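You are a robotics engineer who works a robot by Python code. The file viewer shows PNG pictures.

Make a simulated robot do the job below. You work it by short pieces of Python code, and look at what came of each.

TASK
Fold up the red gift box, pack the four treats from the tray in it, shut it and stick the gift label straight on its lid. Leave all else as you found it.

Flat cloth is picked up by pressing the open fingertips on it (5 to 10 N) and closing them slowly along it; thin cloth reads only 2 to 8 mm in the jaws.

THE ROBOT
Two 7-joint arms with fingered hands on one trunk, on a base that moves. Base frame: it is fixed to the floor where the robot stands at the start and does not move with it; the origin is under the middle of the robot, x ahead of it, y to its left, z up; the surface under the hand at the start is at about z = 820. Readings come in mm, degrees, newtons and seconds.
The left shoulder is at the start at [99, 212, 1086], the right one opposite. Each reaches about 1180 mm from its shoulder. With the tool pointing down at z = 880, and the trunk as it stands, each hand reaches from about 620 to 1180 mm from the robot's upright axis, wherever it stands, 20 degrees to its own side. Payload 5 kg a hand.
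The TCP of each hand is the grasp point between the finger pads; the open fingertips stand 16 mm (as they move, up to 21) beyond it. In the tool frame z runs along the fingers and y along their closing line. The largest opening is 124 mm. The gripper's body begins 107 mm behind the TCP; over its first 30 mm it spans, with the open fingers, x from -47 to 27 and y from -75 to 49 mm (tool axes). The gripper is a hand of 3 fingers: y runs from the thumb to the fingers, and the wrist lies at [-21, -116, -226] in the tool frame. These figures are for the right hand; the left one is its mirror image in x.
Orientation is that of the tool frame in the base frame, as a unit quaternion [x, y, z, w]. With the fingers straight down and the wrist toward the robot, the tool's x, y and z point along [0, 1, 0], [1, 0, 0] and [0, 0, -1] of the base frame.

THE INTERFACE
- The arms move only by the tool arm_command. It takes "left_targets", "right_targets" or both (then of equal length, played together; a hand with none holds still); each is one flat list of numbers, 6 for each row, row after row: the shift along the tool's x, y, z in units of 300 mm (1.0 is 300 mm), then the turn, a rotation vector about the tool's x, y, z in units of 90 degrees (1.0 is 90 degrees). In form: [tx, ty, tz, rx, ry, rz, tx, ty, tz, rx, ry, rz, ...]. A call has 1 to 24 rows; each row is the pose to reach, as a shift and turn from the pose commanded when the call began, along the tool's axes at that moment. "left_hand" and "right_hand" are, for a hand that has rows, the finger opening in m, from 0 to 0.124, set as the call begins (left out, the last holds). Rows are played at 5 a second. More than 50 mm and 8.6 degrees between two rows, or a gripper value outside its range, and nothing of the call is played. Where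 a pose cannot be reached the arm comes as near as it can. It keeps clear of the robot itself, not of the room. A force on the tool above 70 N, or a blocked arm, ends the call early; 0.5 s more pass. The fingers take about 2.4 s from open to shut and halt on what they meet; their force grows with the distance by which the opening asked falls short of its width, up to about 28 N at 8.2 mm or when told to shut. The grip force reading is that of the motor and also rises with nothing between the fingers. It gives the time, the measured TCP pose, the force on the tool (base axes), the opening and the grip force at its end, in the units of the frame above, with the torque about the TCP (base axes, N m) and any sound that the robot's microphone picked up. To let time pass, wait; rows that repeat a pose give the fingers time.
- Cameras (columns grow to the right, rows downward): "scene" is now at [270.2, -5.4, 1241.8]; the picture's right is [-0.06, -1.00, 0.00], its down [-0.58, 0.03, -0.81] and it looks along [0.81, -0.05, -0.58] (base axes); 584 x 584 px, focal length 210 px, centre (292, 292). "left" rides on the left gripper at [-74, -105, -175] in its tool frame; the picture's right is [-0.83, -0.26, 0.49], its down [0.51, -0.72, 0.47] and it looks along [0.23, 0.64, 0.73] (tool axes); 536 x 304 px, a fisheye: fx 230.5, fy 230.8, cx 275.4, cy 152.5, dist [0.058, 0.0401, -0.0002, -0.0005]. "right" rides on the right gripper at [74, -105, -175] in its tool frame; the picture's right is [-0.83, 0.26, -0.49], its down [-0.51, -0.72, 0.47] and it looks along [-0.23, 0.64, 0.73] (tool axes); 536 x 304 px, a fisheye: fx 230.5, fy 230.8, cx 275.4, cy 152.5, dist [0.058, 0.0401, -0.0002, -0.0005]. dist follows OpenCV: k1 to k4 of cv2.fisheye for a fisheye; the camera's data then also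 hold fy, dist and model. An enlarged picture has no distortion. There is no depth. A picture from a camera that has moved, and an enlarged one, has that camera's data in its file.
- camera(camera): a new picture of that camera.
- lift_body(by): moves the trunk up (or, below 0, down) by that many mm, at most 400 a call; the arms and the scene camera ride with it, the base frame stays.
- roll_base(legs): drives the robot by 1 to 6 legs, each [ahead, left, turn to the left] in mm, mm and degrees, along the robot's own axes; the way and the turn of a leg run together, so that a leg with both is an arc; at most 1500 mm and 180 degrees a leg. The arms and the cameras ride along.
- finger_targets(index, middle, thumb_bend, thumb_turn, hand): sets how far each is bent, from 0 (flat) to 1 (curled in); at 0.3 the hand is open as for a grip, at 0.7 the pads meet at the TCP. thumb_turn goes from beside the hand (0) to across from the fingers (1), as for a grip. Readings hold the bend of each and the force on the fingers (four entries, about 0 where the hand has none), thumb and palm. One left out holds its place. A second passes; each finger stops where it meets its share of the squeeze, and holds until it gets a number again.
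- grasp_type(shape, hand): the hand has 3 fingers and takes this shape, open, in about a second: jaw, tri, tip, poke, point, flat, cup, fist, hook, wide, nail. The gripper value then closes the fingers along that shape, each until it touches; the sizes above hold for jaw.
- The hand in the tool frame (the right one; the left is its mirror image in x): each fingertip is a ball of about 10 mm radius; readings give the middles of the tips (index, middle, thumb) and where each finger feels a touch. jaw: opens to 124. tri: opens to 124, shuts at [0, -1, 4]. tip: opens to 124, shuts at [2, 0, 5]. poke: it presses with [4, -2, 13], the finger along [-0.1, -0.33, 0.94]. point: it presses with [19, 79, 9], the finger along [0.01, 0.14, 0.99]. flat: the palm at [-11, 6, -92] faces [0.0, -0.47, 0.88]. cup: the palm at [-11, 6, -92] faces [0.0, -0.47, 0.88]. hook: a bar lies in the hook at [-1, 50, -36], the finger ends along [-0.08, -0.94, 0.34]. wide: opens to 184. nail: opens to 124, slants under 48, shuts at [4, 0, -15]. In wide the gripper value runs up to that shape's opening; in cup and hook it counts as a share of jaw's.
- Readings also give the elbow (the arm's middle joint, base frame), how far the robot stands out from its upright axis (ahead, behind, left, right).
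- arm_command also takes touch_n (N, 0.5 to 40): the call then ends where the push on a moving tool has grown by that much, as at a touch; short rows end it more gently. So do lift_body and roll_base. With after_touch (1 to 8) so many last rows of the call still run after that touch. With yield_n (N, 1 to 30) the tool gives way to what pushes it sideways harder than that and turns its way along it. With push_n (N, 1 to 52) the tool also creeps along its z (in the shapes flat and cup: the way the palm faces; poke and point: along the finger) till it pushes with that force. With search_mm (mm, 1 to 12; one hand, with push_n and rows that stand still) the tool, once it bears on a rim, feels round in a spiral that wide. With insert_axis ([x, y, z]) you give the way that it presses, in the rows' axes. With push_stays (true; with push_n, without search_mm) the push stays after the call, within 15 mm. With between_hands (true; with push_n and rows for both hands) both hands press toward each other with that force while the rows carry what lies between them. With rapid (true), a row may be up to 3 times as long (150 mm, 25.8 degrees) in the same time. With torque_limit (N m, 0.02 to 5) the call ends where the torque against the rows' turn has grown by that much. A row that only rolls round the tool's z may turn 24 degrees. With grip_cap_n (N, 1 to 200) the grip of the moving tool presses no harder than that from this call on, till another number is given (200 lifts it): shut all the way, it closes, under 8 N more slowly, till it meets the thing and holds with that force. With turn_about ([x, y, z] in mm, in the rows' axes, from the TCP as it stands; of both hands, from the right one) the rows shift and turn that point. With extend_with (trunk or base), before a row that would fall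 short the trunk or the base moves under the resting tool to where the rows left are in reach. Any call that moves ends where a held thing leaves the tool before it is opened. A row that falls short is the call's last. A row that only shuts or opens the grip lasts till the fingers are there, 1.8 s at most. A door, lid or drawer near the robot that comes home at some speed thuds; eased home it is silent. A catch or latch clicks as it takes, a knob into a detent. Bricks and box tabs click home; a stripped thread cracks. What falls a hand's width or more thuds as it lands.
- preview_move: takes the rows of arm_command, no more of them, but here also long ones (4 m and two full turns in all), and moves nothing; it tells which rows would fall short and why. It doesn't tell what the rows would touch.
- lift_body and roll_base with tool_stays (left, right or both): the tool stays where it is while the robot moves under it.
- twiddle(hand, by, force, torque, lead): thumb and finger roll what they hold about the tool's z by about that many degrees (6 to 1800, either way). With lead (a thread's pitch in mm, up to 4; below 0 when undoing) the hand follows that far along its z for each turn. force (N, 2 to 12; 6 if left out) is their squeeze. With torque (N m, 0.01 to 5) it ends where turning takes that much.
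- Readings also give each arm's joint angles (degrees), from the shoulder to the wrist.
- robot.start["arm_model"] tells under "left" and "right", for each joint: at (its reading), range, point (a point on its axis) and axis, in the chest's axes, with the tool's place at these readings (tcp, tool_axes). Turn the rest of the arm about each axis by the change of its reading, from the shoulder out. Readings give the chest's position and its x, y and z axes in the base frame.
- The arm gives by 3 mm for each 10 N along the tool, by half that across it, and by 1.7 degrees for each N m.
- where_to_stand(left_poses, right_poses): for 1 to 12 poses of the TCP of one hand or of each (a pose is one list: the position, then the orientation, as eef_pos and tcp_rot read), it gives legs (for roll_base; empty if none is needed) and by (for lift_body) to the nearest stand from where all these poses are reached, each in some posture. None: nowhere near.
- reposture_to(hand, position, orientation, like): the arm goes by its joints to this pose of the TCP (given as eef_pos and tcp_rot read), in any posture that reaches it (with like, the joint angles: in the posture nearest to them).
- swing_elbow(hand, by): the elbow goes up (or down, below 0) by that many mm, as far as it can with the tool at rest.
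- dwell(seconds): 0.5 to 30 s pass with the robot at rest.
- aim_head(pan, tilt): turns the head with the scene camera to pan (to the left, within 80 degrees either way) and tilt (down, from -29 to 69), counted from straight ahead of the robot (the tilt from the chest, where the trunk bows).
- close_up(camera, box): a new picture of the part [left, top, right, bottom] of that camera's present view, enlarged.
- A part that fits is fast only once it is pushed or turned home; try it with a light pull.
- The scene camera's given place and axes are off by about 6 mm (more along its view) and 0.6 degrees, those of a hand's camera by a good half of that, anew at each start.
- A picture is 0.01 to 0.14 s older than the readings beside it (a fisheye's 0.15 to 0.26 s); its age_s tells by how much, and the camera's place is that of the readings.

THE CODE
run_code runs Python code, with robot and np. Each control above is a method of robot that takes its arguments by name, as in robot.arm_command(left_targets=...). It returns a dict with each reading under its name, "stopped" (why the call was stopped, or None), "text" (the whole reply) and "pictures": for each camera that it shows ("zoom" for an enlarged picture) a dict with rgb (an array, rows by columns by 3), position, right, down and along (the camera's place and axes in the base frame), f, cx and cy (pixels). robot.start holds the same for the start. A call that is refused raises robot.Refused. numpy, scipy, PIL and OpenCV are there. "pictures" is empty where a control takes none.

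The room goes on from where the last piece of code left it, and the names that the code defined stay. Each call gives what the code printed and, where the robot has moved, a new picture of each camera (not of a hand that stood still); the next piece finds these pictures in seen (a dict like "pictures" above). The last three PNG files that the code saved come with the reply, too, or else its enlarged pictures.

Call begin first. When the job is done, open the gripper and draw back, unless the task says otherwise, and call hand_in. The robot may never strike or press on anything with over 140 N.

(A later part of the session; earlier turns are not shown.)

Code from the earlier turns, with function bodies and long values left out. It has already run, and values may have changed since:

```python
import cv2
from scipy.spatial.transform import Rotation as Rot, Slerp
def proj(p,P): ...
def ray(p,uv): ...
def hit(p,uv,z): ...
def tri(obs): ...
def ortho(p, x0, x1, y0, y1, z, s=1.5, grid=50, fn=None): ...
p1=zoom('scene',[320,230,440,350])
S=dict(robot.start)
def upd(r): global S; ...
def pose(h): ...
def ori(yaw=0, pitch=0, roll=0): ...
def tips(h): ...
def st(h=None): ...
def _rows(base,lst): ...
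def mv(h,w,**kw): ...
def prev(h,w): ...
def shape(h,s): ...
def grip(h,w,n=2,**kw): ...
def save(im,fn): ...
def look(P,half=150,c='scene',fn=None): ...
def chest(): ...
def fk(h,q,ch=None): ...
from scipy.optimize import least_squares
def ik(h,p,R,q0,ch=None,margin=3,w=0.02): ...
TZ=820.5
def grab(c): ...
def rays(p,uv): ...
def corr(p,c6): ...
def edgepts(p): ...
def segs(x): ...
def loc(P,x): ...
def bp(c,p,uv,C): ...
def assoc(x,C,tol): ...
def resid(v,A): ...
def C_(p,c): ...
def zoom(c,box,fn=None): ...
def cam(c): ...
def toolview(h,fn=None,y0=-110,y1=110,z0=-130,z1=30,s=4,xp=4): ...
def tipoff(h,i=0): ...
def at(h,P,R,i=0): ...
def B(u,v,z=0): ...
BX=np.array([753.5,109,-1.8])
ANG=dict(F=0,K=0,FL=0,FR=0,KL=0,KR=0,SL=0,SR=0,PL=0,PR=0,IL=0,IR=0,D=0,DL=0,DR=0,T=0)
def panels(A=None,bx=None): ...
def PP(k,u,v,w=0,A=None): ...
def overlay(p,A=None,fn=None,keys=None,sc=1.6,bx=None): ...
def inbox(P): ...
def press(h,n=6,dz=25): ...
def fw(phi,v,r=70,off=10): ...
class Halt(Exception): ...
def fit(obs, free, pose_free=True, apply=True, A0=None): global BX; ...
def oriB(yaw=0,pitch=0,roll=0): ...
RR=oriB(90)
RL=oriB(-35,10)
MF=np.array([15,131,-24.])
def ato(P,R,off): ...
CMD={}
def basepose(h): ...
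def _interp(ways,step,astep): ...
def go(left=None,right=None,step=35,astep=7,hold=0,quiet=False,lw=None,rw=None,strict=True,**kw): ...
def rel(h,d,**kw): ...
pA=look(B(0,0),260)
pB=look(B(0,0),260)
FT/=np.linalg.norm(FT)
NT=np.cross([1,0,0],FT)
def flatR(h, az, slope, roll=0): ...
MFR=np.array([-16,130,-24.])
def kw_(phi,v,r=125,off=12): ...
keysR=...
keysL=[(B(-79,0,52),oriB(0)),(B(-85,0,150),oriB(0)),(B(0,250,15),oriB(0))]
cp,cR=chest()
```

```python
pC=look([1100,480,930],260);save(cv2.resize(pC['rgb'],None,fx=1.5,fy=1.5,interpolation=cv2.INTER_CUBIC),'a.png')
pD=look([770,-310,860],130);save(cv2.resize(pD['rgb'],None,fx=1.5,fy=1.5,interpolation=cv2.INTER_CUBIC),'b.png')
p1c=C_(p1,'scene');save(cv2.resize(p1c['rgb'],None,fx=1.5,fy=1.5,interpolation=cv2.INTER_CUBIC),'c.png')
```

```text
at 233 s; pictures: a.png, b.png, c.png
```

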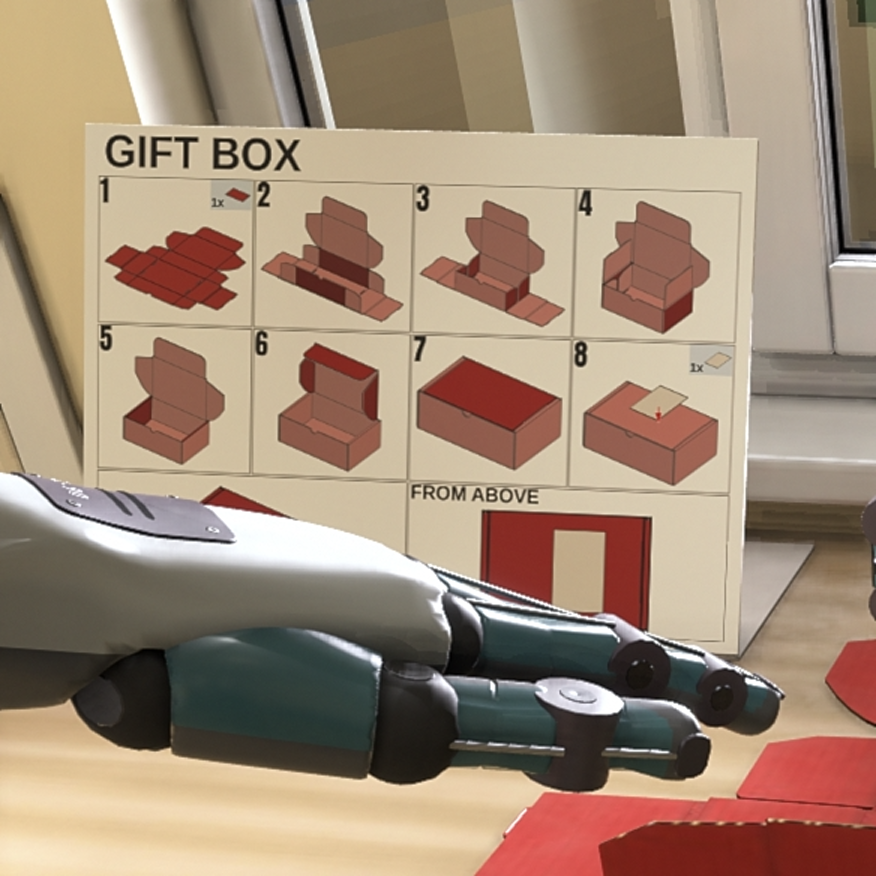

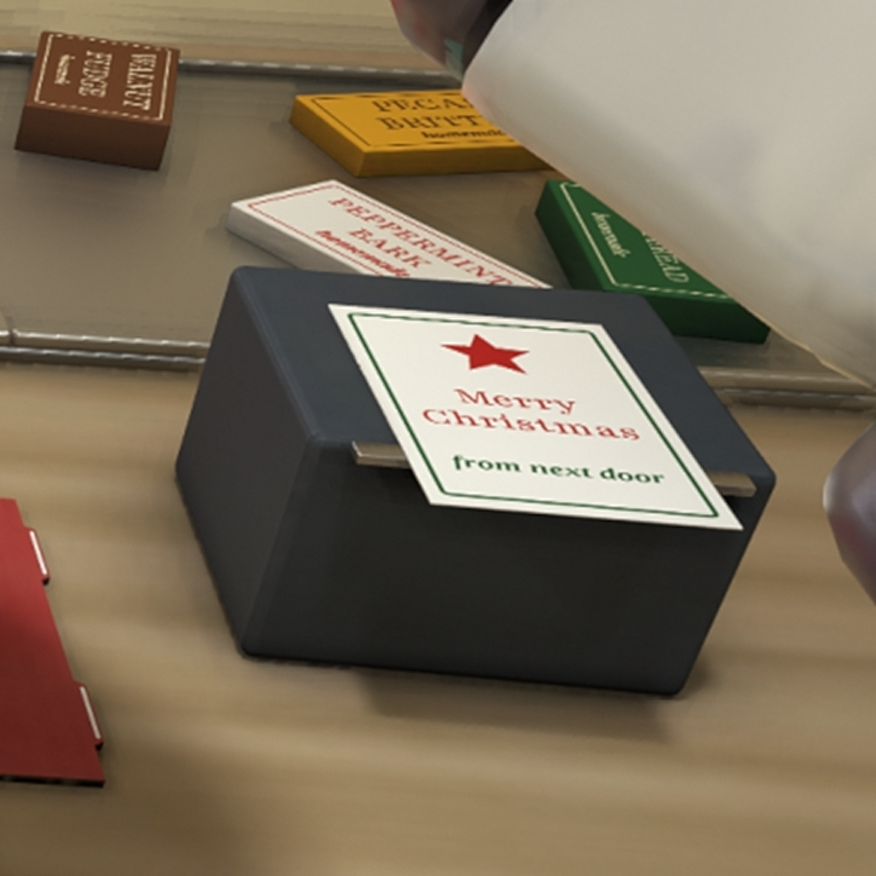

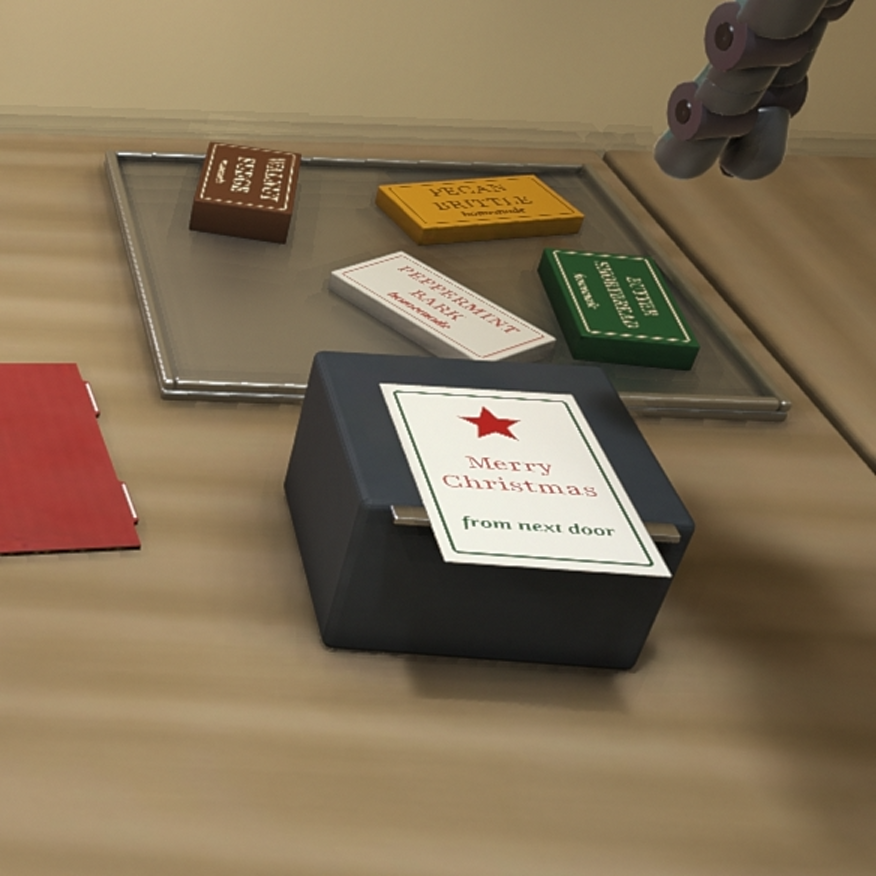

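```python
def px(x,y,sc): return ((x+.5)/sc-.5,(y+.5)/sc-.5)
b=hit(pC,px(738,655,1.5),TZ);print('card bottom right',b)
n=np.array([np.cos(np.radians(-7.3)),np.sin(np.radians(-7.3)),0]);e=np.cross([0,0,1],n)
d=ray(pC,px(758,138,1.5));t=np.dot(b-pC['position'],e)/np.dot(d,e);print('card top right',pC['position']+t*d)
for nm,a,c in (('lab far L',(329,304),(379,383)),('lab far R',(602,324),(573,394)),('lab near L',(431,505),(444,562)),('lab near R',(743,529),(672,576)),('disp top far L',(233,268),(315,353)),('disp bot near L',(246,655),(326,645)),('disp bot near R',(682,695),(635,669))):
    print(nm,*tri([(pD,px(*a,1.5)),(p1c,px(*c,1.5))]))
MFL=np.array([15,131,-24.])
keysL=[ato(B(205,215,13),flatR('left',-75,25,0),MFL),ato(B(205,95,13),flatR('left',-75,25,0),MFL),ato(kw_(45,95),flatR('left',-88,18,20),MFL),ato(kw_(90,95),flatR('left',-95,15,40),MFL),ato(kw_(130,95),flatR('left',-95,20,50),MFL)]
keysR=[(B(-79,0,52),oriB(0)),(B(-85,0,150),oriB(0)),(B(0,-250,15),oriB(0))]
for rx,ry in ((-30,100),(20,100)):
    ch=(cp+[rx+168,ry-97,0],cR);print('robot',rx,ry)
    for h,ks in (('right',keysR),('left',keysL)):
        q=S[h+'_joint angles']
        for p,R in ks:
            q,e1,e2=ik(h,p,R,q,ch);pts=fk(h,q,ch)[2];print('  ',h,q,round(e1),round(e2),'elbow',pts[3],'wrist',pts[5])
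```

```text
card bottom right [1046.8  308.9  820.5]
card top right [1184.3  291.3 1081.4]
lab far L [ 798.3 -278.   890.4] [0.3 0.3]
lab far R [ 787.8 -354.9  889.6] [0.1 0.1]
lab near L [ 684.6 -259.4  890.2] [0.2 0.2]
lab near R [ 673.  -335.2  890.6] [0.2 0.2]
disp top far L [ 826.4 -260.6  888. ] [0. 0.]
disp bot near L [ 724.5 -246.7  813.8] [0.1 0.1]
disp bot near R [ 702.9 -362.3  816. ] [0.1 0.1]
robot -30 100
   right [ 102.4   26.5  -62.2  117.    38.1 -108.9   75.5] 0 0 elbow [ 479.4 -295.6  927.7] wrist [ 566.   104.1 1098. ]
   right [ 114.1   26.5  -62.6  116.2   49.5 -112.    78.3] 0 0 elbow [ 503.7 -295.1 1014.2] wrist [ 560.1  104.9 1196. ]
   right [100.4  56.5 -62.  116.5  47.5 -83.9  61.7] 0 0 elbow [ 336.4 -492.1  979. ] wrist [ 610.9 -154.2 1061. ]
   left [115.3  18.7 -40.5   9.1  92.5 -89.8 -96.5] 7 2 elbow [ 524.9  444.2 1030.9] wrist [947.9 564.6 977.8]
   left [105.6  20.1 -40.3  35.3  93.2 -85.2 -78.2] 0 0 elbow [505.3 455.8 955.8] wrist [947.8 449.8 975.3]
   left [ 117.8   12.7  -44.6    9.   101.8 -102.6  -79.2] 6 2 elbow [ 538.1  393.9 1047. ] wrist [ 973.1  468.5 1008.1]
   left [ 108.2   23.8  -42.    38.9  113.3 -111.7  -45.4] 0 0 elbow [501.3 484.  977.7] wrist [ 941.1  478.8 1031.1]
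   left [  98.2   35.3  -41.3   66.3  119.2 -106.9  -24. ] 0 0 elbow [437.  570.4 924.6] wrist [ 857.1  482.2 1034.4]
robot 20 100
   right [ 103.4   28.   -64.7  123.8   40.4 -112.    81.5] 0 0 elbow [ 527.4 -306.1  935.1] wrist [ 566.   104.1 1098. ]
   right [ 118.7   28.9  -67.6  122.9   55.4 -112.    86.9] 0 0 elbow [ 550.5 -312.4 1047.5] wrist [ 560.1  104.9 1196. ]
   right [105.9  61.9 -70.2 124.   49.1 -82.4  68. ] 0 0 elbow [ 360.9 -516.8 1013.2] wrist [ 610.9 -154.2 1061. ]
   left [101.9  27.4 -31.8  38.8  90.  -92.6 -81.5] 0 0 elbow [525.3 516.2 940. ] wrist [963.8 568.7 975.3]
   left [ 95.9  24.9 -32.5  54.9  88.7 -86.8 -68.5] 0 0 elbow [514.9 496.9 893.9] wrist [947.8 449.8 975.3]
   left [ 103.5   21.   -31.2   40.9   96.8 -103.8  -62.2] 0 0 elbow [547.6 467.3 944.2] wrist [ 986.5  469.  1005.1]
   left [  97.9   26.8  -29.9   57.2  109.8 -112.   -35. ] 0 0 elbow [515.6 513.1 912.3] wrist [ 941.   478.8 1031.1]
   left [  88.9   35.3  -28.9   77.9  115.2 -109.2  -16.5] 0 0 elbow [455.3 575.3 872.6] wrist [ 857.1  482.2 1034.4]
at 233 s; pictures: none, as the robot has not moved
```

```python
def armclear(h,q=None,ch=None):
    pts=fk(h,S[h+'_joint angles'] if q is None else q,ch)[2];o=1e3;od=1e3
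    for t,rad in ((0,75),(.2,70),(.4,75),(.55,80),(.7,80),(.85,60),(1,55)):
        P=pts[3]+(pts[5]-pts[3])*t
        edge=622+0.128*(P[1]-110)
        dx=max(0,edge-P[0]) if P[1]>-480 else 0
        o=min(o,np.hypot(dx,max(0,P[2]-TZ))-rad)
        dd=np.maximum(0,np.maximum(np.array([670,-380,800])-P,P-np.array([830,-245,891])));od=min(od,np.linalg.norm(dd)-rad)
    return round(o),round(od)
def arms():
    for h in ('left','right'): print(h,'q',S[h+'_joint angles'],'elbow',S[h+'_elbow'],'clear table/disp',armclear(h))
shape('left','jaw')
go(left=((560,400,1000),ori(-45)),right=((620,-30,1000),ori(20)),quiet=True)
r=upd(robot.lift_body(by=80));print(r['stopped'],S['chest position'],S['chest axes']);st()
r=upd(robot.roll_base(legs=[[190,10,0]]));print(r['stopped'],S['robot x, y, heading']);st();arms()
upd(robot.aim_head(pan=0,tilt=42))
CMD.clear()
pB=look(B(40,0),300);overlay(pB,fn='b.png');
```

```text
None [-101.8, 98.9, 1176.8] [[0.8472, 0.0001, -0.5312], [-0.0002, 1.0, -0.0001], [0.5312, 0.0002, 0.8472]]
left pos [ 562.6  402.7 1077.8] z [0.0, -0.0, -1.0] y [0.71, -0.7, 0.0] F [-0.1, -0.4, -0.3] w 123.0 ff [0.0, 0.0, 0.1, 0.0, 0.0, 0.0]
right pos [ 618.8  -29.9 1079.4] z [0.0, 0.0, -1.0] y [0.94, 0.34, 0.0] F [0.0, -0.8, 0.0] w 123.0 ff [0.0, 0.0, 0.0, 0.0, 0.1, 0.0]
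None [26.5, 111.5, 0.3]
left pos [ 753.7  413.6 1079.2] z [0.0, -0.0, -1.0] y [0.71, -0.7, 0.0] F [0.1, -0.3, -0.2] w 123.0 ff [0.0, 0.0, 0.0, 0.1, 0.1, 0.0]
right pos [ 811.6  -19.3 1080.7] z [0.01, -0.0, -1.0] y [0.94, 0.34, 0.01] F [-0.4, -0.3, -0.5] w 123.0 ff [0.1, 0.0, 0.0, 0.0, 0.1, 0.0]
left q [89.9, 51.6, -26.2, 104.0, 81.5, -92.7, -6.6] elbow [389.8, 686.4, 1030.6] clear table/disp (289, 796)
right q [102.8, 37.7, -45.7, 105.1, 59.3, -93.6, 31.1] elbow [488.6, -375.4, 1057.8] clear table/disp (174, 171)
at 241 s; pictures: scene, right, left, b.png
```

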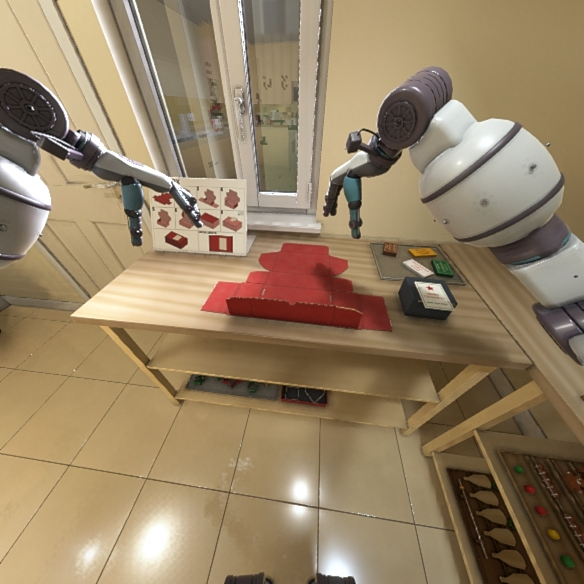

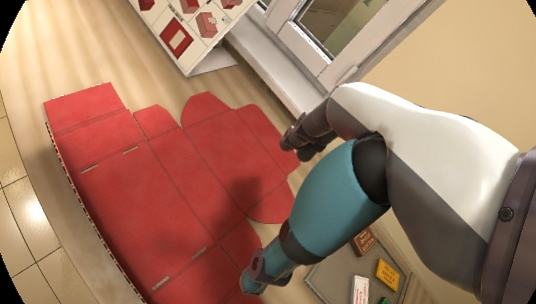

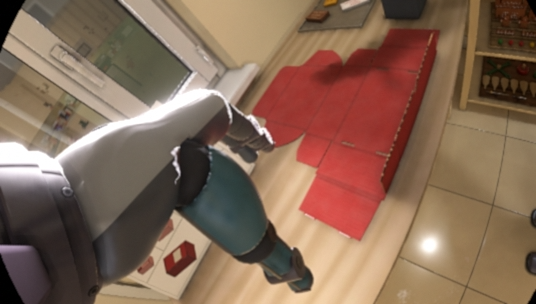

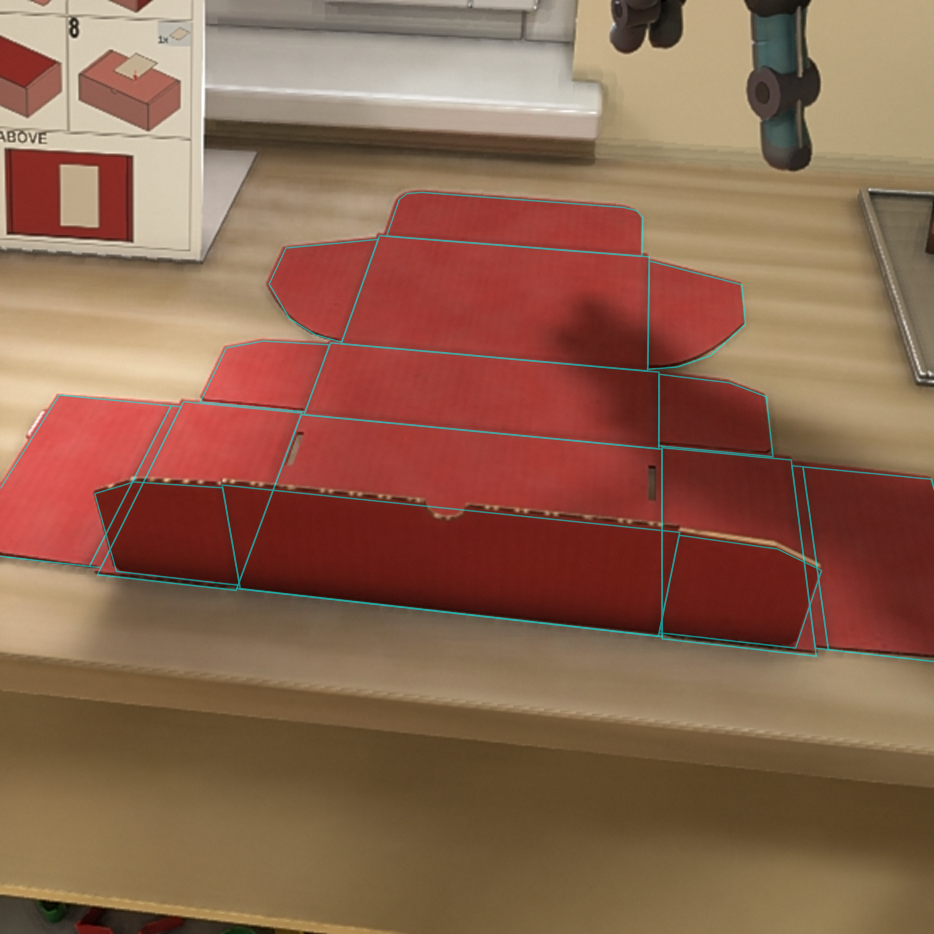

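```python
import inspect
_pan=panels
def panels(A=None,bx=None):
    T,G=_pan(A,bx);M=np.eye(4);M[2,3]=1.2
    return {k:M@T[k] for k in T},{k:G[k]+[0,0,1.2] for k in G}
RR=oriB(0)
go(right=[(B(-79,0,150),RR)],rw=60,quiet=True)
shape('left','flat')
RL=flatR('left',-75,27,0)
go(left=[ato(B(200,225,130),RL,MFL),ato(B(200,225,40),RL,MFL)]);arms()
go(right=[(B(-79,0,52),RR)],step=20,hold=2);arms()
r=grip('right',0,n=6,grip_cap_n=10);st('right');print(S['right_gripper_force'],inbox(tips('right')),inbox(tips('left')))
pB=look(B(40,40),300);overlay(pB,fn='b.png');
```

```text
left pos [961.2 416.7 812.5] z [0.03, -0.19, -0.98] y [0.12, -0.97, 0.19] F [0.4, -0.9, 0.1] w 0.2 ff [0.1, 0.0, 0.1, 0.0, 0.1, 0.0]
left q [98.2, 24.9, -31.5, 32.3, 86.4, -91.4, -86.9] elbow [525.9, 505.3, 1014.1] clear table/disp (112, 699)
right q [109.2, 31.3, -71.9, 122.9, 48.2, -106.4, 86.0] elbow [526.0, -321.3, 1082.2] clear table/disp (189, 162)
right pos [681.2 110.5 872.1] z [-0.0, 0.01, -1.0] y [0.99, -0.14, -0.0] F [-0.1, -0.1, -0.4] w 59.5 ff [0.0, 0.0, 0.0, 0.1, 0.1, 0.1]
left q [98.1, 24.9, -31.5, 32.3, 86.3, -91.3, -86.9] elbow [523.2, 505.3, 1015.3] clear table/disp (113, 700)
right q [105.1, 33.0, -80.8, 122.7, 40.6, -99.0, 90.4] elbow [511.3, -331.8, 1049.8] clear table/disp (159, 147)
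right pos [681.4 110.6 872.1] z [0.0, 0.01, -1.0] y [0.99, -0.14, -0.0] F [0.2, 0.0, 0.0] w 0.2 ff [5.7, 3.4, 0.0, 0.0, 8.9, 0.0]
10.3 [[-73.3   8.5  45.8]
 [-73.5 -15.3  47.2]
 [-92.4   1.3  48.4]] [[167.8 229.3  43.6]
 [200.8 225.1  40.2]
 [119.5 272.7  61.8]]
at 253 s; pictures: scene, right, left, b.png
```

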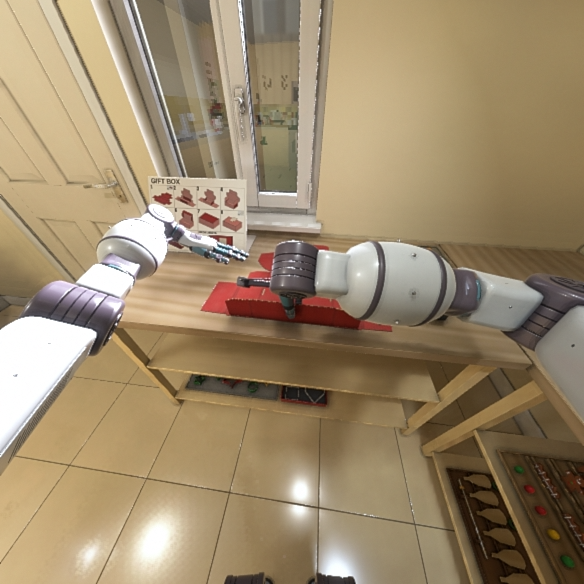

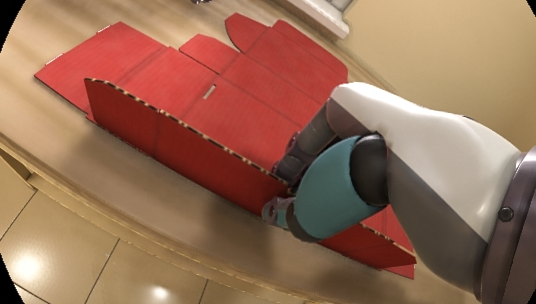

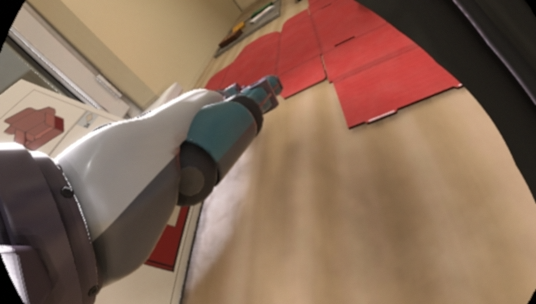

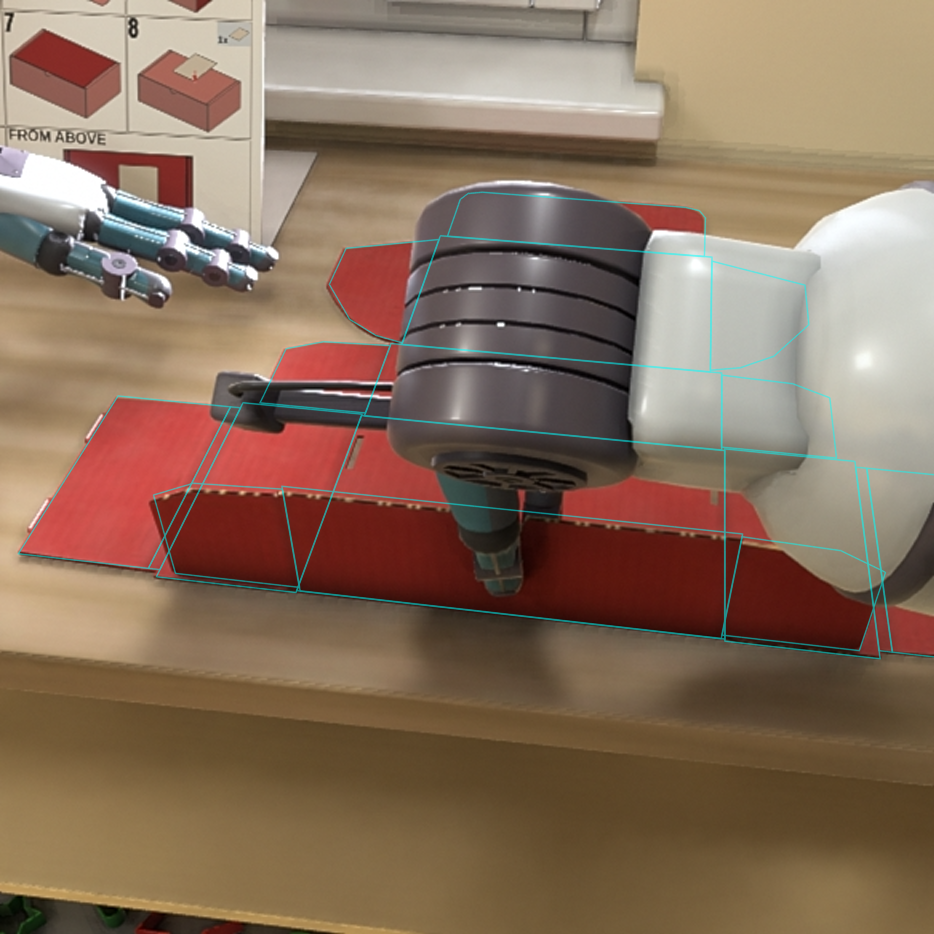

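```python
go(right=[(B(-76,0,110),RR),(B(-68,0,172),RR)],step=10,hold=2);arms()
pB=look(B(150,130,40),220,fn='a.png')
zoom('left',[180,0,440,200],'b.png');
```

```text
right pos [691.7 108.  992.3] z [-0.0, 0.01, -1.0] y [0.99, -0.14, -0.0] F [-0.7, 0.7, -1.1] w 0.0 ff [5.7, 3.1, 0.1, 0.1, 8.9, 0.0]
left q [98.0, 24.8, -31.5, 32.0, 86.3, -91.2, -87.1] elbow [522.4, 505.1, 1015.9] clear table/disp (113, 699)
right q [114.5, 32.4, -75.2, 121.8, 52.5, -103.6, 88.0] elbow [530.3, -330.3, 1121.8] clear table/disp (229, 195)
at 256 s; pictures: scene, right, a.png, b.png
```

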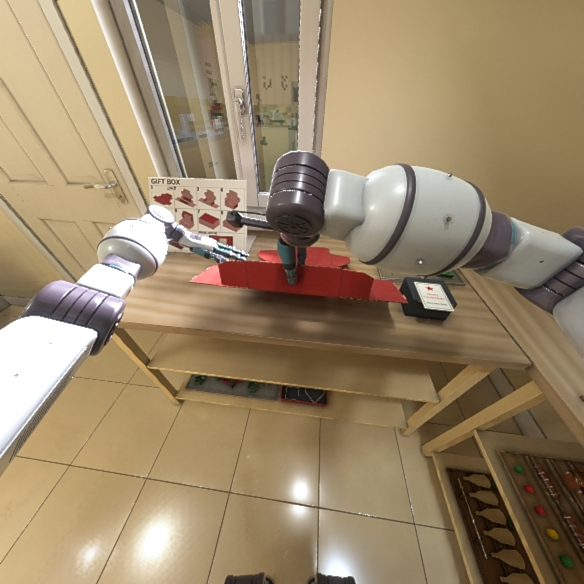

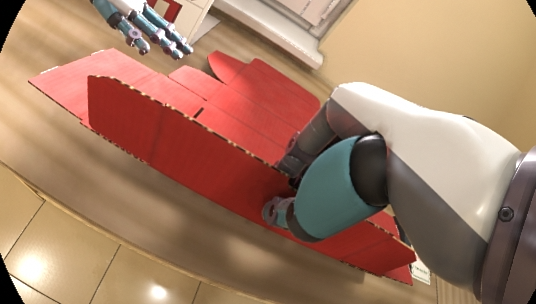

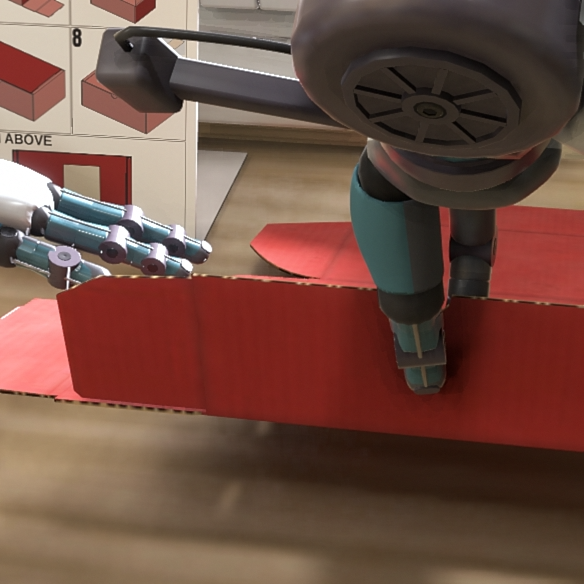

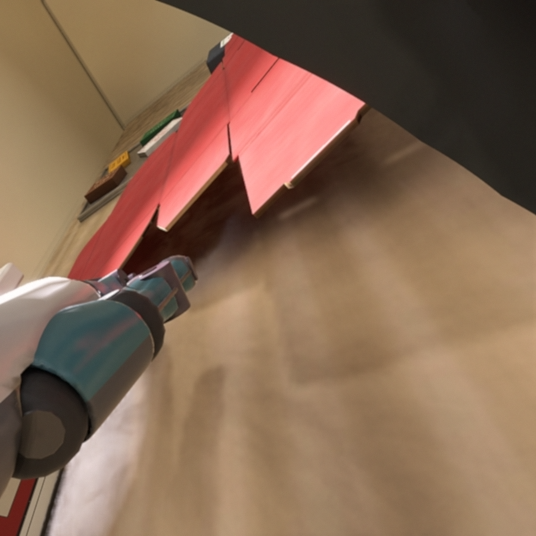

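```python
pL=zoom('left',[235,30,355,150],'a.png')
pR=zoom('right',[90,10,290,130],'b.png')
```

```text
at 256 s; pictures: a.png, b.png
```

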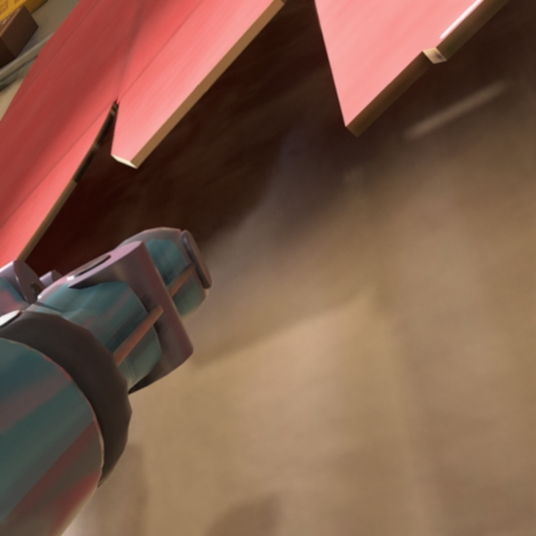

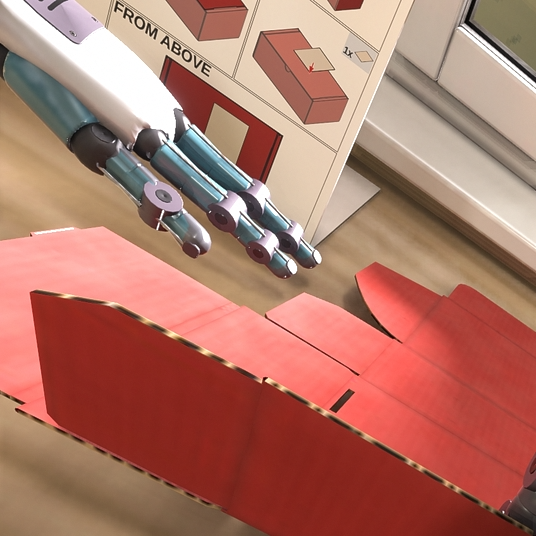

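```python
for nm,a,c in (('ear corner',(111,155),(303,292)),('side flap back corner',(345,126),(104,227))):
    X,res=tri([(pL,a),(pR,c)]);print(nm,inbox(X),res)
X,res=tri([(pB,(251,244)),(pR,(356,276))]);print('dust near corner',inbox(X),res)
X,res=tri([(pB,(268,224)),(pR,(375,262))]);print('dust far corner',inbox(X),res)
X,res=tri([(pL,(117,101)),(pR,(403,344))]);print('lid crease',inbox(X),res)
```

```text
ear corner [137.4 193.8  61.3] [1.1 1.1]
side flap back corner [ 68.2 291.6  77.1] [1.9 1.9]
dust near corner [225.9 185.1  33. ] [0.2 0.2]
dust far corner [288.7 188.9  13.8] [0.3 0.3]
lid crease [155.3 110.9  52.4] [1.7 1.7]
at 256 s; pictures: none, as the robot has not moved
```

```python
RL=flatR('left',-80,21,0)
go(left=[ato(B(178,225,14),RL,MFL)],step=15,hold=1);arms()
go(left=[ato(B(178,85,14),RL,MFL)],step=10,hold=2);arms()
print(inbox(tips('left')))
pR=zoom('right',[90,0,330,170],'b.png')
```

```text
left pos [949.5 416.7 773.8] z [0.01, -0.29, -0.96] y [0.04, -0.96, 0.29] F [0.4, 0.0, 0.5] w 0.2 ff [0.0, 0.0, 0.0, 0.0, 0.0, 0.0]
left q [102.6, 20.7, -32.8, 13.3, 90.9, -94.2, -102.8] elbow [544.7, 471.9, 1042.5] clear table/disp (79, 668)
right q [114.8, 32.3, -75.0, 121.8, 52.7, -103.8, 87.9] elbow [529.8, -331.3, 1122.5] clear table/disp (228, 194)
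left pos [927.9 277.4 772.9] z [0.01, -0.29, -0.96] y [0.04, -0.96, 0.29] F [-1.1, 0.2, 0.1] w 0.2 ff [0.0, 0.0, 0.0, 0.1, 0.0, 0.1]
left q [88.3, 21.7, -31.7, 47.7, 90.8, -86.4, -80.3] elbow [501.9, 477.7, 942.2] clear table/disp (48, 629)
right q [114.7, 32.4, -75.1, 121.9, 52.6, -103.8, 88.0] elbow [529.8, -331.3, 1122.5] clear table/disp (228, 195)
[[143.5  91.7  15.7]
 [176.   84.4  13.4]
 [ 98.7 140.6  28.2]]
at 261 s; pictures: scene, left, b.png
```

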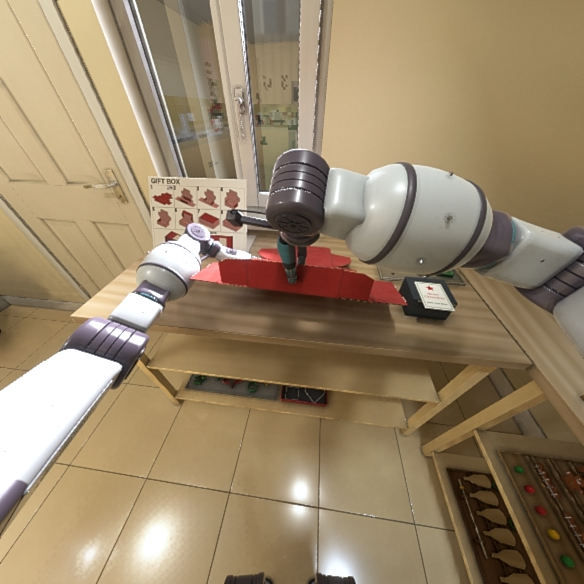

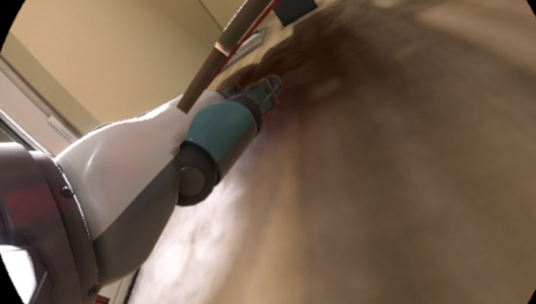

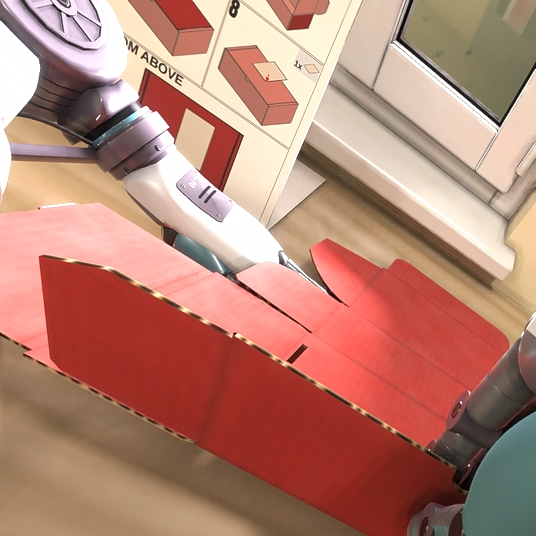

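```python
RL=flatR('left',-86,15,10)
go(left=[ato(B(198,85,52),RL,MFL)],step=8,hold=1);arms()
go(right=[(B(-76,0,110),RR),(B(-77,0,54),RR)],step=10,hold=2)
grip('right',70,n=3);st()
go(right=[(B(-77,0,150),RR)],step=25,quiet=True)
go(right=[(B(0,0,170),oriB(80))],rw=124,quiet=True);arms()
pB=look(B(80,30,40),300);overlay(pB,{'K':28},fn='a.png');
```

```text
left pos [944.5 270.5 804.7] z [-0.17, -0.38, -0.91] y [0.05, -0.92, 0.38] F [-0.4, 0.3, 0.0] w 0.2 ff [0.1, 0.0, 0.0, 0.0, 0.0, 0.0]
left q [104.8, 11.5, -32.1, 10.6, 92.6, -96.7, -92.2] elbow [570.3, 397.1, 1057.4] clear table/disp (87, 597)
right q [114.7, 32.4, -75.1, 121.9, 52.6, -103.9, 88.2] elbow [529.8, -331.3, 1122.5] clear table/disp (228, 195)
right pos [685.4 109.7 874.6] z [0.0, -0.0, -1.0] y [0.99, -0.14, 0.0] F [-0.4, -0.5, 2.3] w 0.4 ff [9.9, 0.6, 0.1, 0.1, 10.1, 0.0]
left pos [944.7 270.2 804.4] z [-0.16, -0.38, -0.91] y [0.05, -0.93, 0.37] F [0.2, 0.1, -1.4] w 119.1 ff [0.9, 0.0, 0.0, 0.1, 0.0, 0.0]
right pos [685.3 109.6 874.2] z [-0.0, 0.0, -1.0] y [0.99, -0.13, -0.0] F [0.1, 0.2, 0.9] w 69.6 ff [0.3, 0.0, 0.0, 0.0, 0.0, 0.0]
left q [105.3, 11.5, -35.3, 10.1, 95.5, -96.5, -92.3] elbow [570.7, 397.5, 1059.7] clear table/disp (87, 594)
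right q [112.3, 38.2, -70.4, 100.1, 92.3, -68.3, -12.7] elbow [505.0, -370.4, 1109.4] clear table/disp (220, 196)
at 274 s; pictures: scene, right, left, a.png
```

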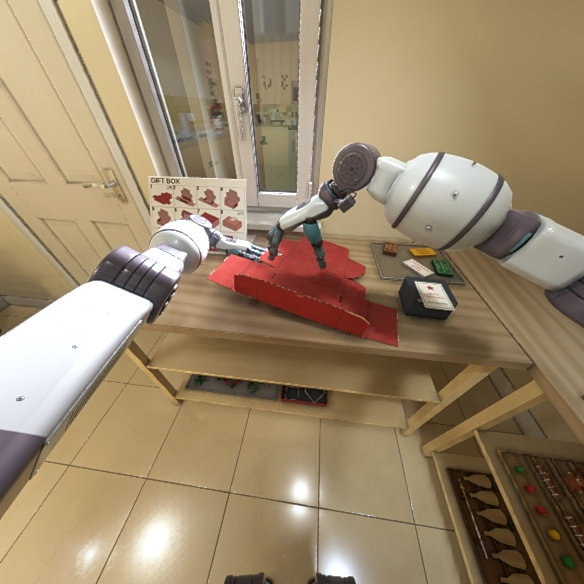

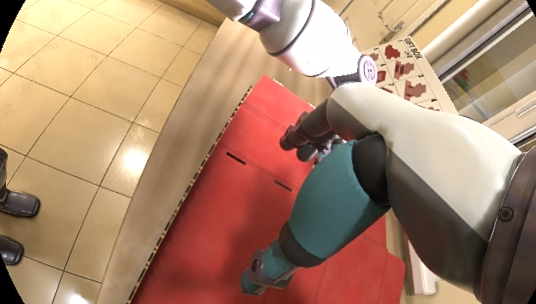

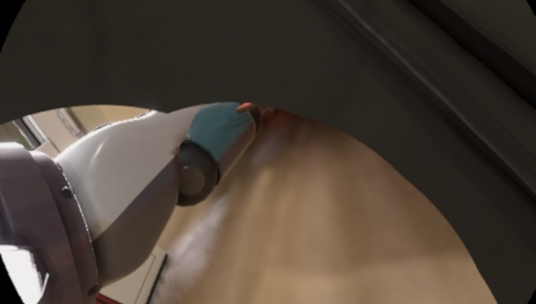

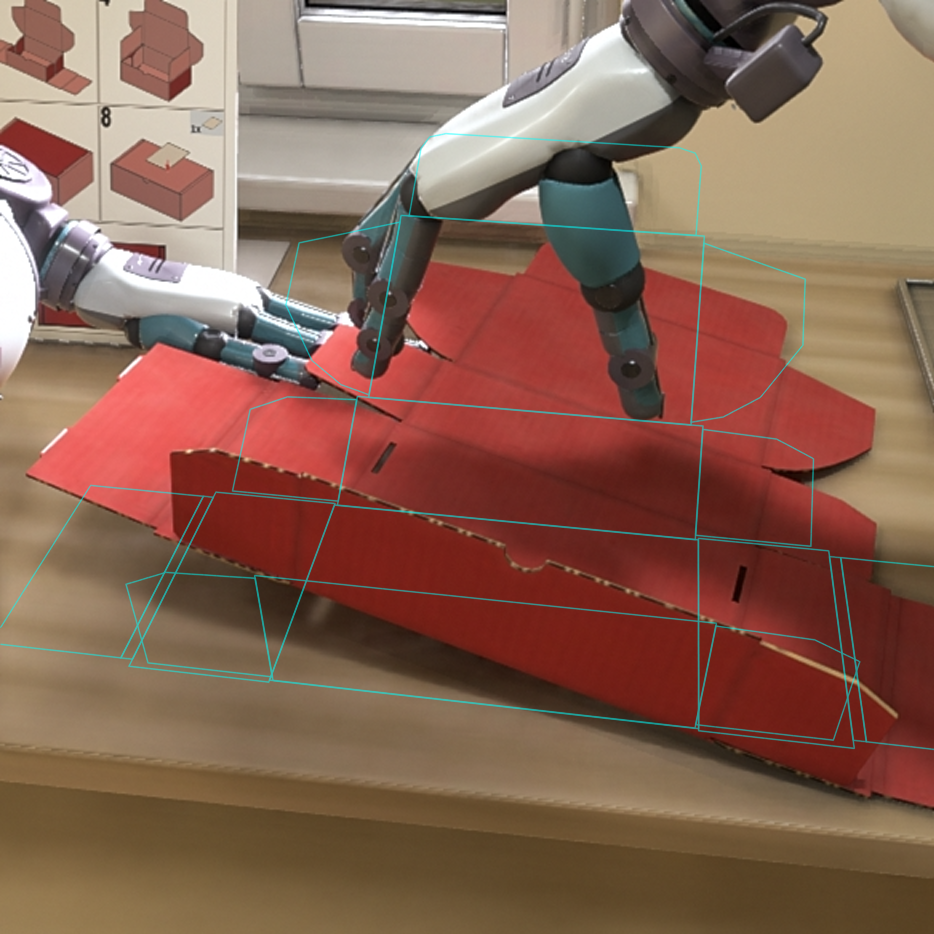

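```python
def fit6(obs,free=()):
    def M6(x):
        M=np.eye(4);M[:3,:3]=Rot.from_euler('xyz',x[3:6],degrees=True).as_matrix();M[:3,3]=x[:3];return M
    def f(x):
        T=panels(dict(zip(free,x[6:])),np.zeros(3))[0];o=[];M=M6(x)
        for p,sc,L in obs:
            for k,u,v,a,b in L:
                X=T[k]@[u,v,0,1];X[2]-=TZ+2.5;X=(M@X)[:3];o.append(np.cross(X-p['position'],ray(p,px(a,b,sc))))
        return np.concatenate(o)
    s=least_squares(f,np.r_[BX[0],BX[1],TZ+30,0,0,BX[2],[ANG[k] for k in free]],loss='soft_l1',f_scale=1.5)
    print(s.x,free,np.linalg.norm(s.fun.reshape(-1,3),axis=1));return s.x
x=fit6([(pB,1.6,[('B',41.5,115.5,384,457),('B',41.5,-115.5,740,583),('B',78,120,402,420),('IL',74,291,159,343),('IL',-74,291,26,474),('FL',-143,192.5,171,452),('FR',-143,-192.5,897,715),('F',-148.5,0,527,569),('K',160,112,452,360),('DR',228,-183,875,450),('DR',281,-183,875,409)])],('F','K','SL'))
```

```text
[760.3  75.  859.8   9.7  -0.6 -18.5  90.5  -2.7  -0.6] ('F', 'K', 'SL') [0.9 0.5 1.1 1.  1.2 1.6 1.2 2.1 2.  3.1 0.4]
at 274 s; pictures: none, as the robot has not moved
```

```python
RLw=flatR('left',-86,21,0);tipL=pose('left')[0]+pose('left')[1].apply(MFL);print(tipL)
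BX=np.array([760.,75,-18.5]);print(inbox(tips('left')))
RR=oriB(90)
go(right=[(B(15,0,85),RR)],step=25,hold=1)
go(left=[ato([tipL[0],tipL[1]-10,TZ+17],RLw,MFL)],right=[(B(15,0,38),RR)],step=5,hold=2);arms()
press('right',16,30);print(inbox(tips('right')),inbox(tips('left')));st('left')
pB=look(B(80,30,40),300);overlay(pB,{'K':15},fn='a.png');
```

```text
[969.9 157.5 872.9]
[[138.3 150.7  54.7]
 [172.7 144.6  49.8]
 [ 90.2 192.2  72.4]]
right pos [773.2  68.  905.9] z [-0.0, 0.0, -1.0] y [0.32, 0.95, -0.0] F [-1.2, 0.1, -1.3] w 118.6 ff [0.0, 0.0, 0.0, 0.0, 0.0, 0.1]
left pos [962.8 265.2 776.2] z [-0.02, -0.29, -0.96] y [-0.06, -0.95, 0.29] F [0.1, 0.0, -1.3] w 118.8 ff [0.8, 0.0, 0.0, 0.0, 0.1, 0.0]
right pos [774.1  72.3 857.5] z [0.0, 0.0, -1.0] y [0.32, 0.95, 0.0] F [-0.1, -0.9, 0.7] w 118.6 ff [0.0, 0.7, 0.0, 0.1, 0.0, 0.0]
left q [101.6, 11.9, -32.4, 17.4, 88.1, -91.7, -98.1] elbow [559.9, 402.7, 1030.1] clear table/disp (79, 594)
right q [102.3, 40.2, -73.0, 98.1, 87.2, -60.6, -19.0] elbow [477.1, -384.1, 1045.8] clear table/disp (165, 106)
right pos [774.4  73.9 836.5] z [0.02, 0.02, -1.0] y [0.32, 0.95, 0.03] F [-1.2, -2.1, 15.0] w 118.2 ff [0.1, 12.2, 0.0, 0.0, 2.9, 0.0]
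tip in box frame [ 6.2 74.3 13.9]
[[  6.2  74.3  13.9]
 [ 28.9  75.1  13.9]
 [ 13.5 -69.3  12. ]] [[143.  140.1  20.4]
 [177.3 134.4  18.1]
 [ 94.9 184.4  31.2]]
left pos [962.4 265.9 776.5] z [-0.02, -0.28, -0.96] y [-0.06, -0.96, 0.29] F [0.0, -0.2, -2.4] w 118.8 ff [1.6, 0.1, 0.0, 0.0, 0.0, 0.0]
at 281 s; pictures: scene, right, left, a.png
```

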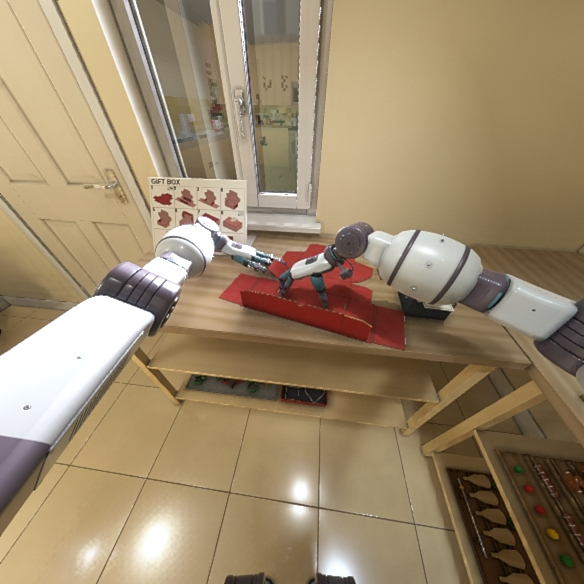

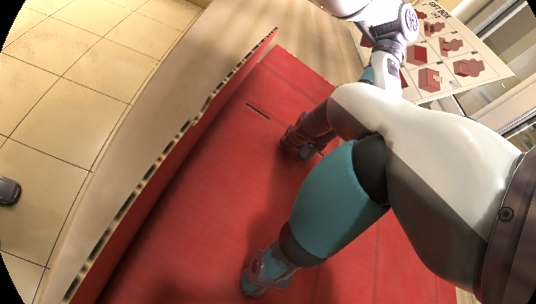

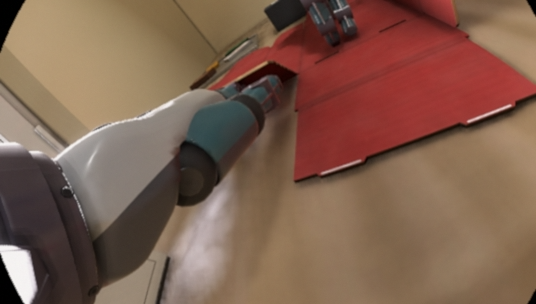

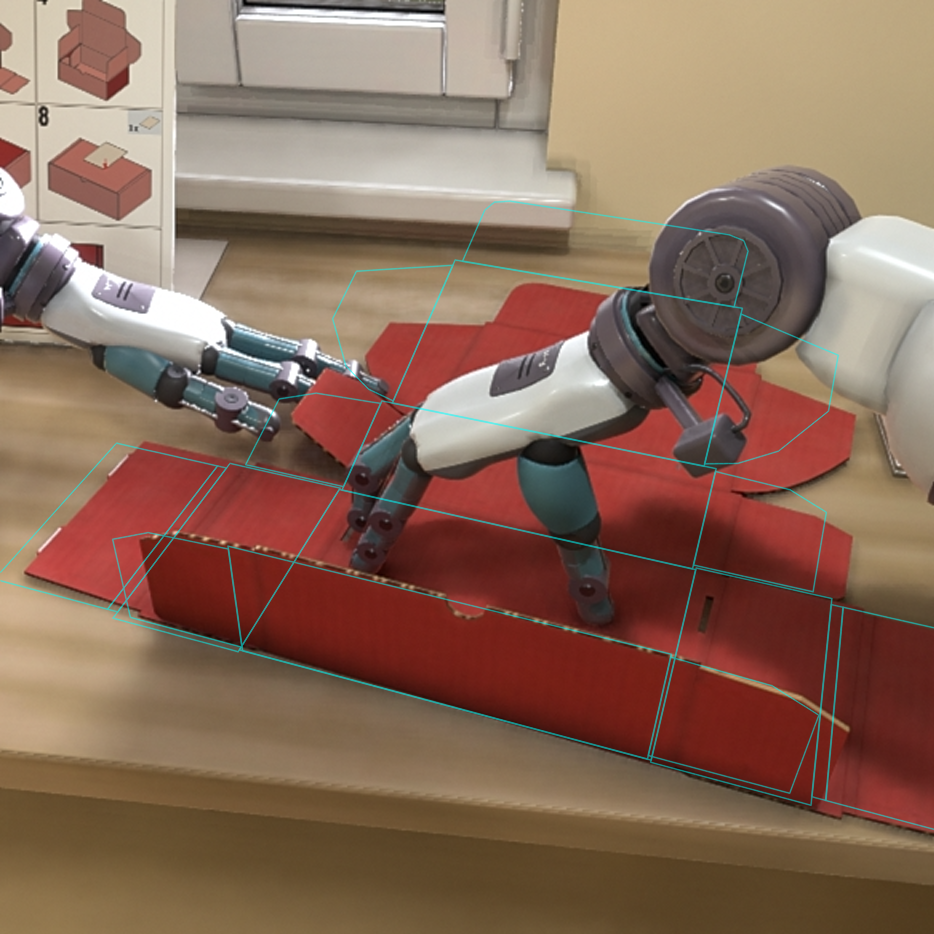

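```python
fit([(pB,1.6,[('B',41.5,-115.5,707,614),('IL',74,291,143,442),('IL',-74,291,25,574),('FL',-143,192.5,139,540),('FR',-143,-192.5,849,727),('F',-148.5,0,466,617),('DR',228,-183,851,459),('DR',281,-183,854,415),('DL',281,183,386,324),('KL',81,192.5,293,424),('KL',143,192.5,325,369),('SR',-79.5,-204,840,816)])],['F','K','KL'])
print(inbox(tips('left')))
overlay(look(B(140,150,20),110),fn='a.png');
zoom('left',[200,30,330,130],'b.png');
```

```text
BX [755.5  58.5 -19.7] {'F': 90.1, 'K': 0.5, 'KL': 37.3} res [0.3 0.9 2.1 1.1 1.1 0.8 2.5 0.5 3.1 4.9 0.4 0.9]
[[138.6 160.2  20.4]
 [173.  155.2  18.1]
 [ 89.6 203.4  31.2]]
at 281 s; pictures: a.png, b.png
```

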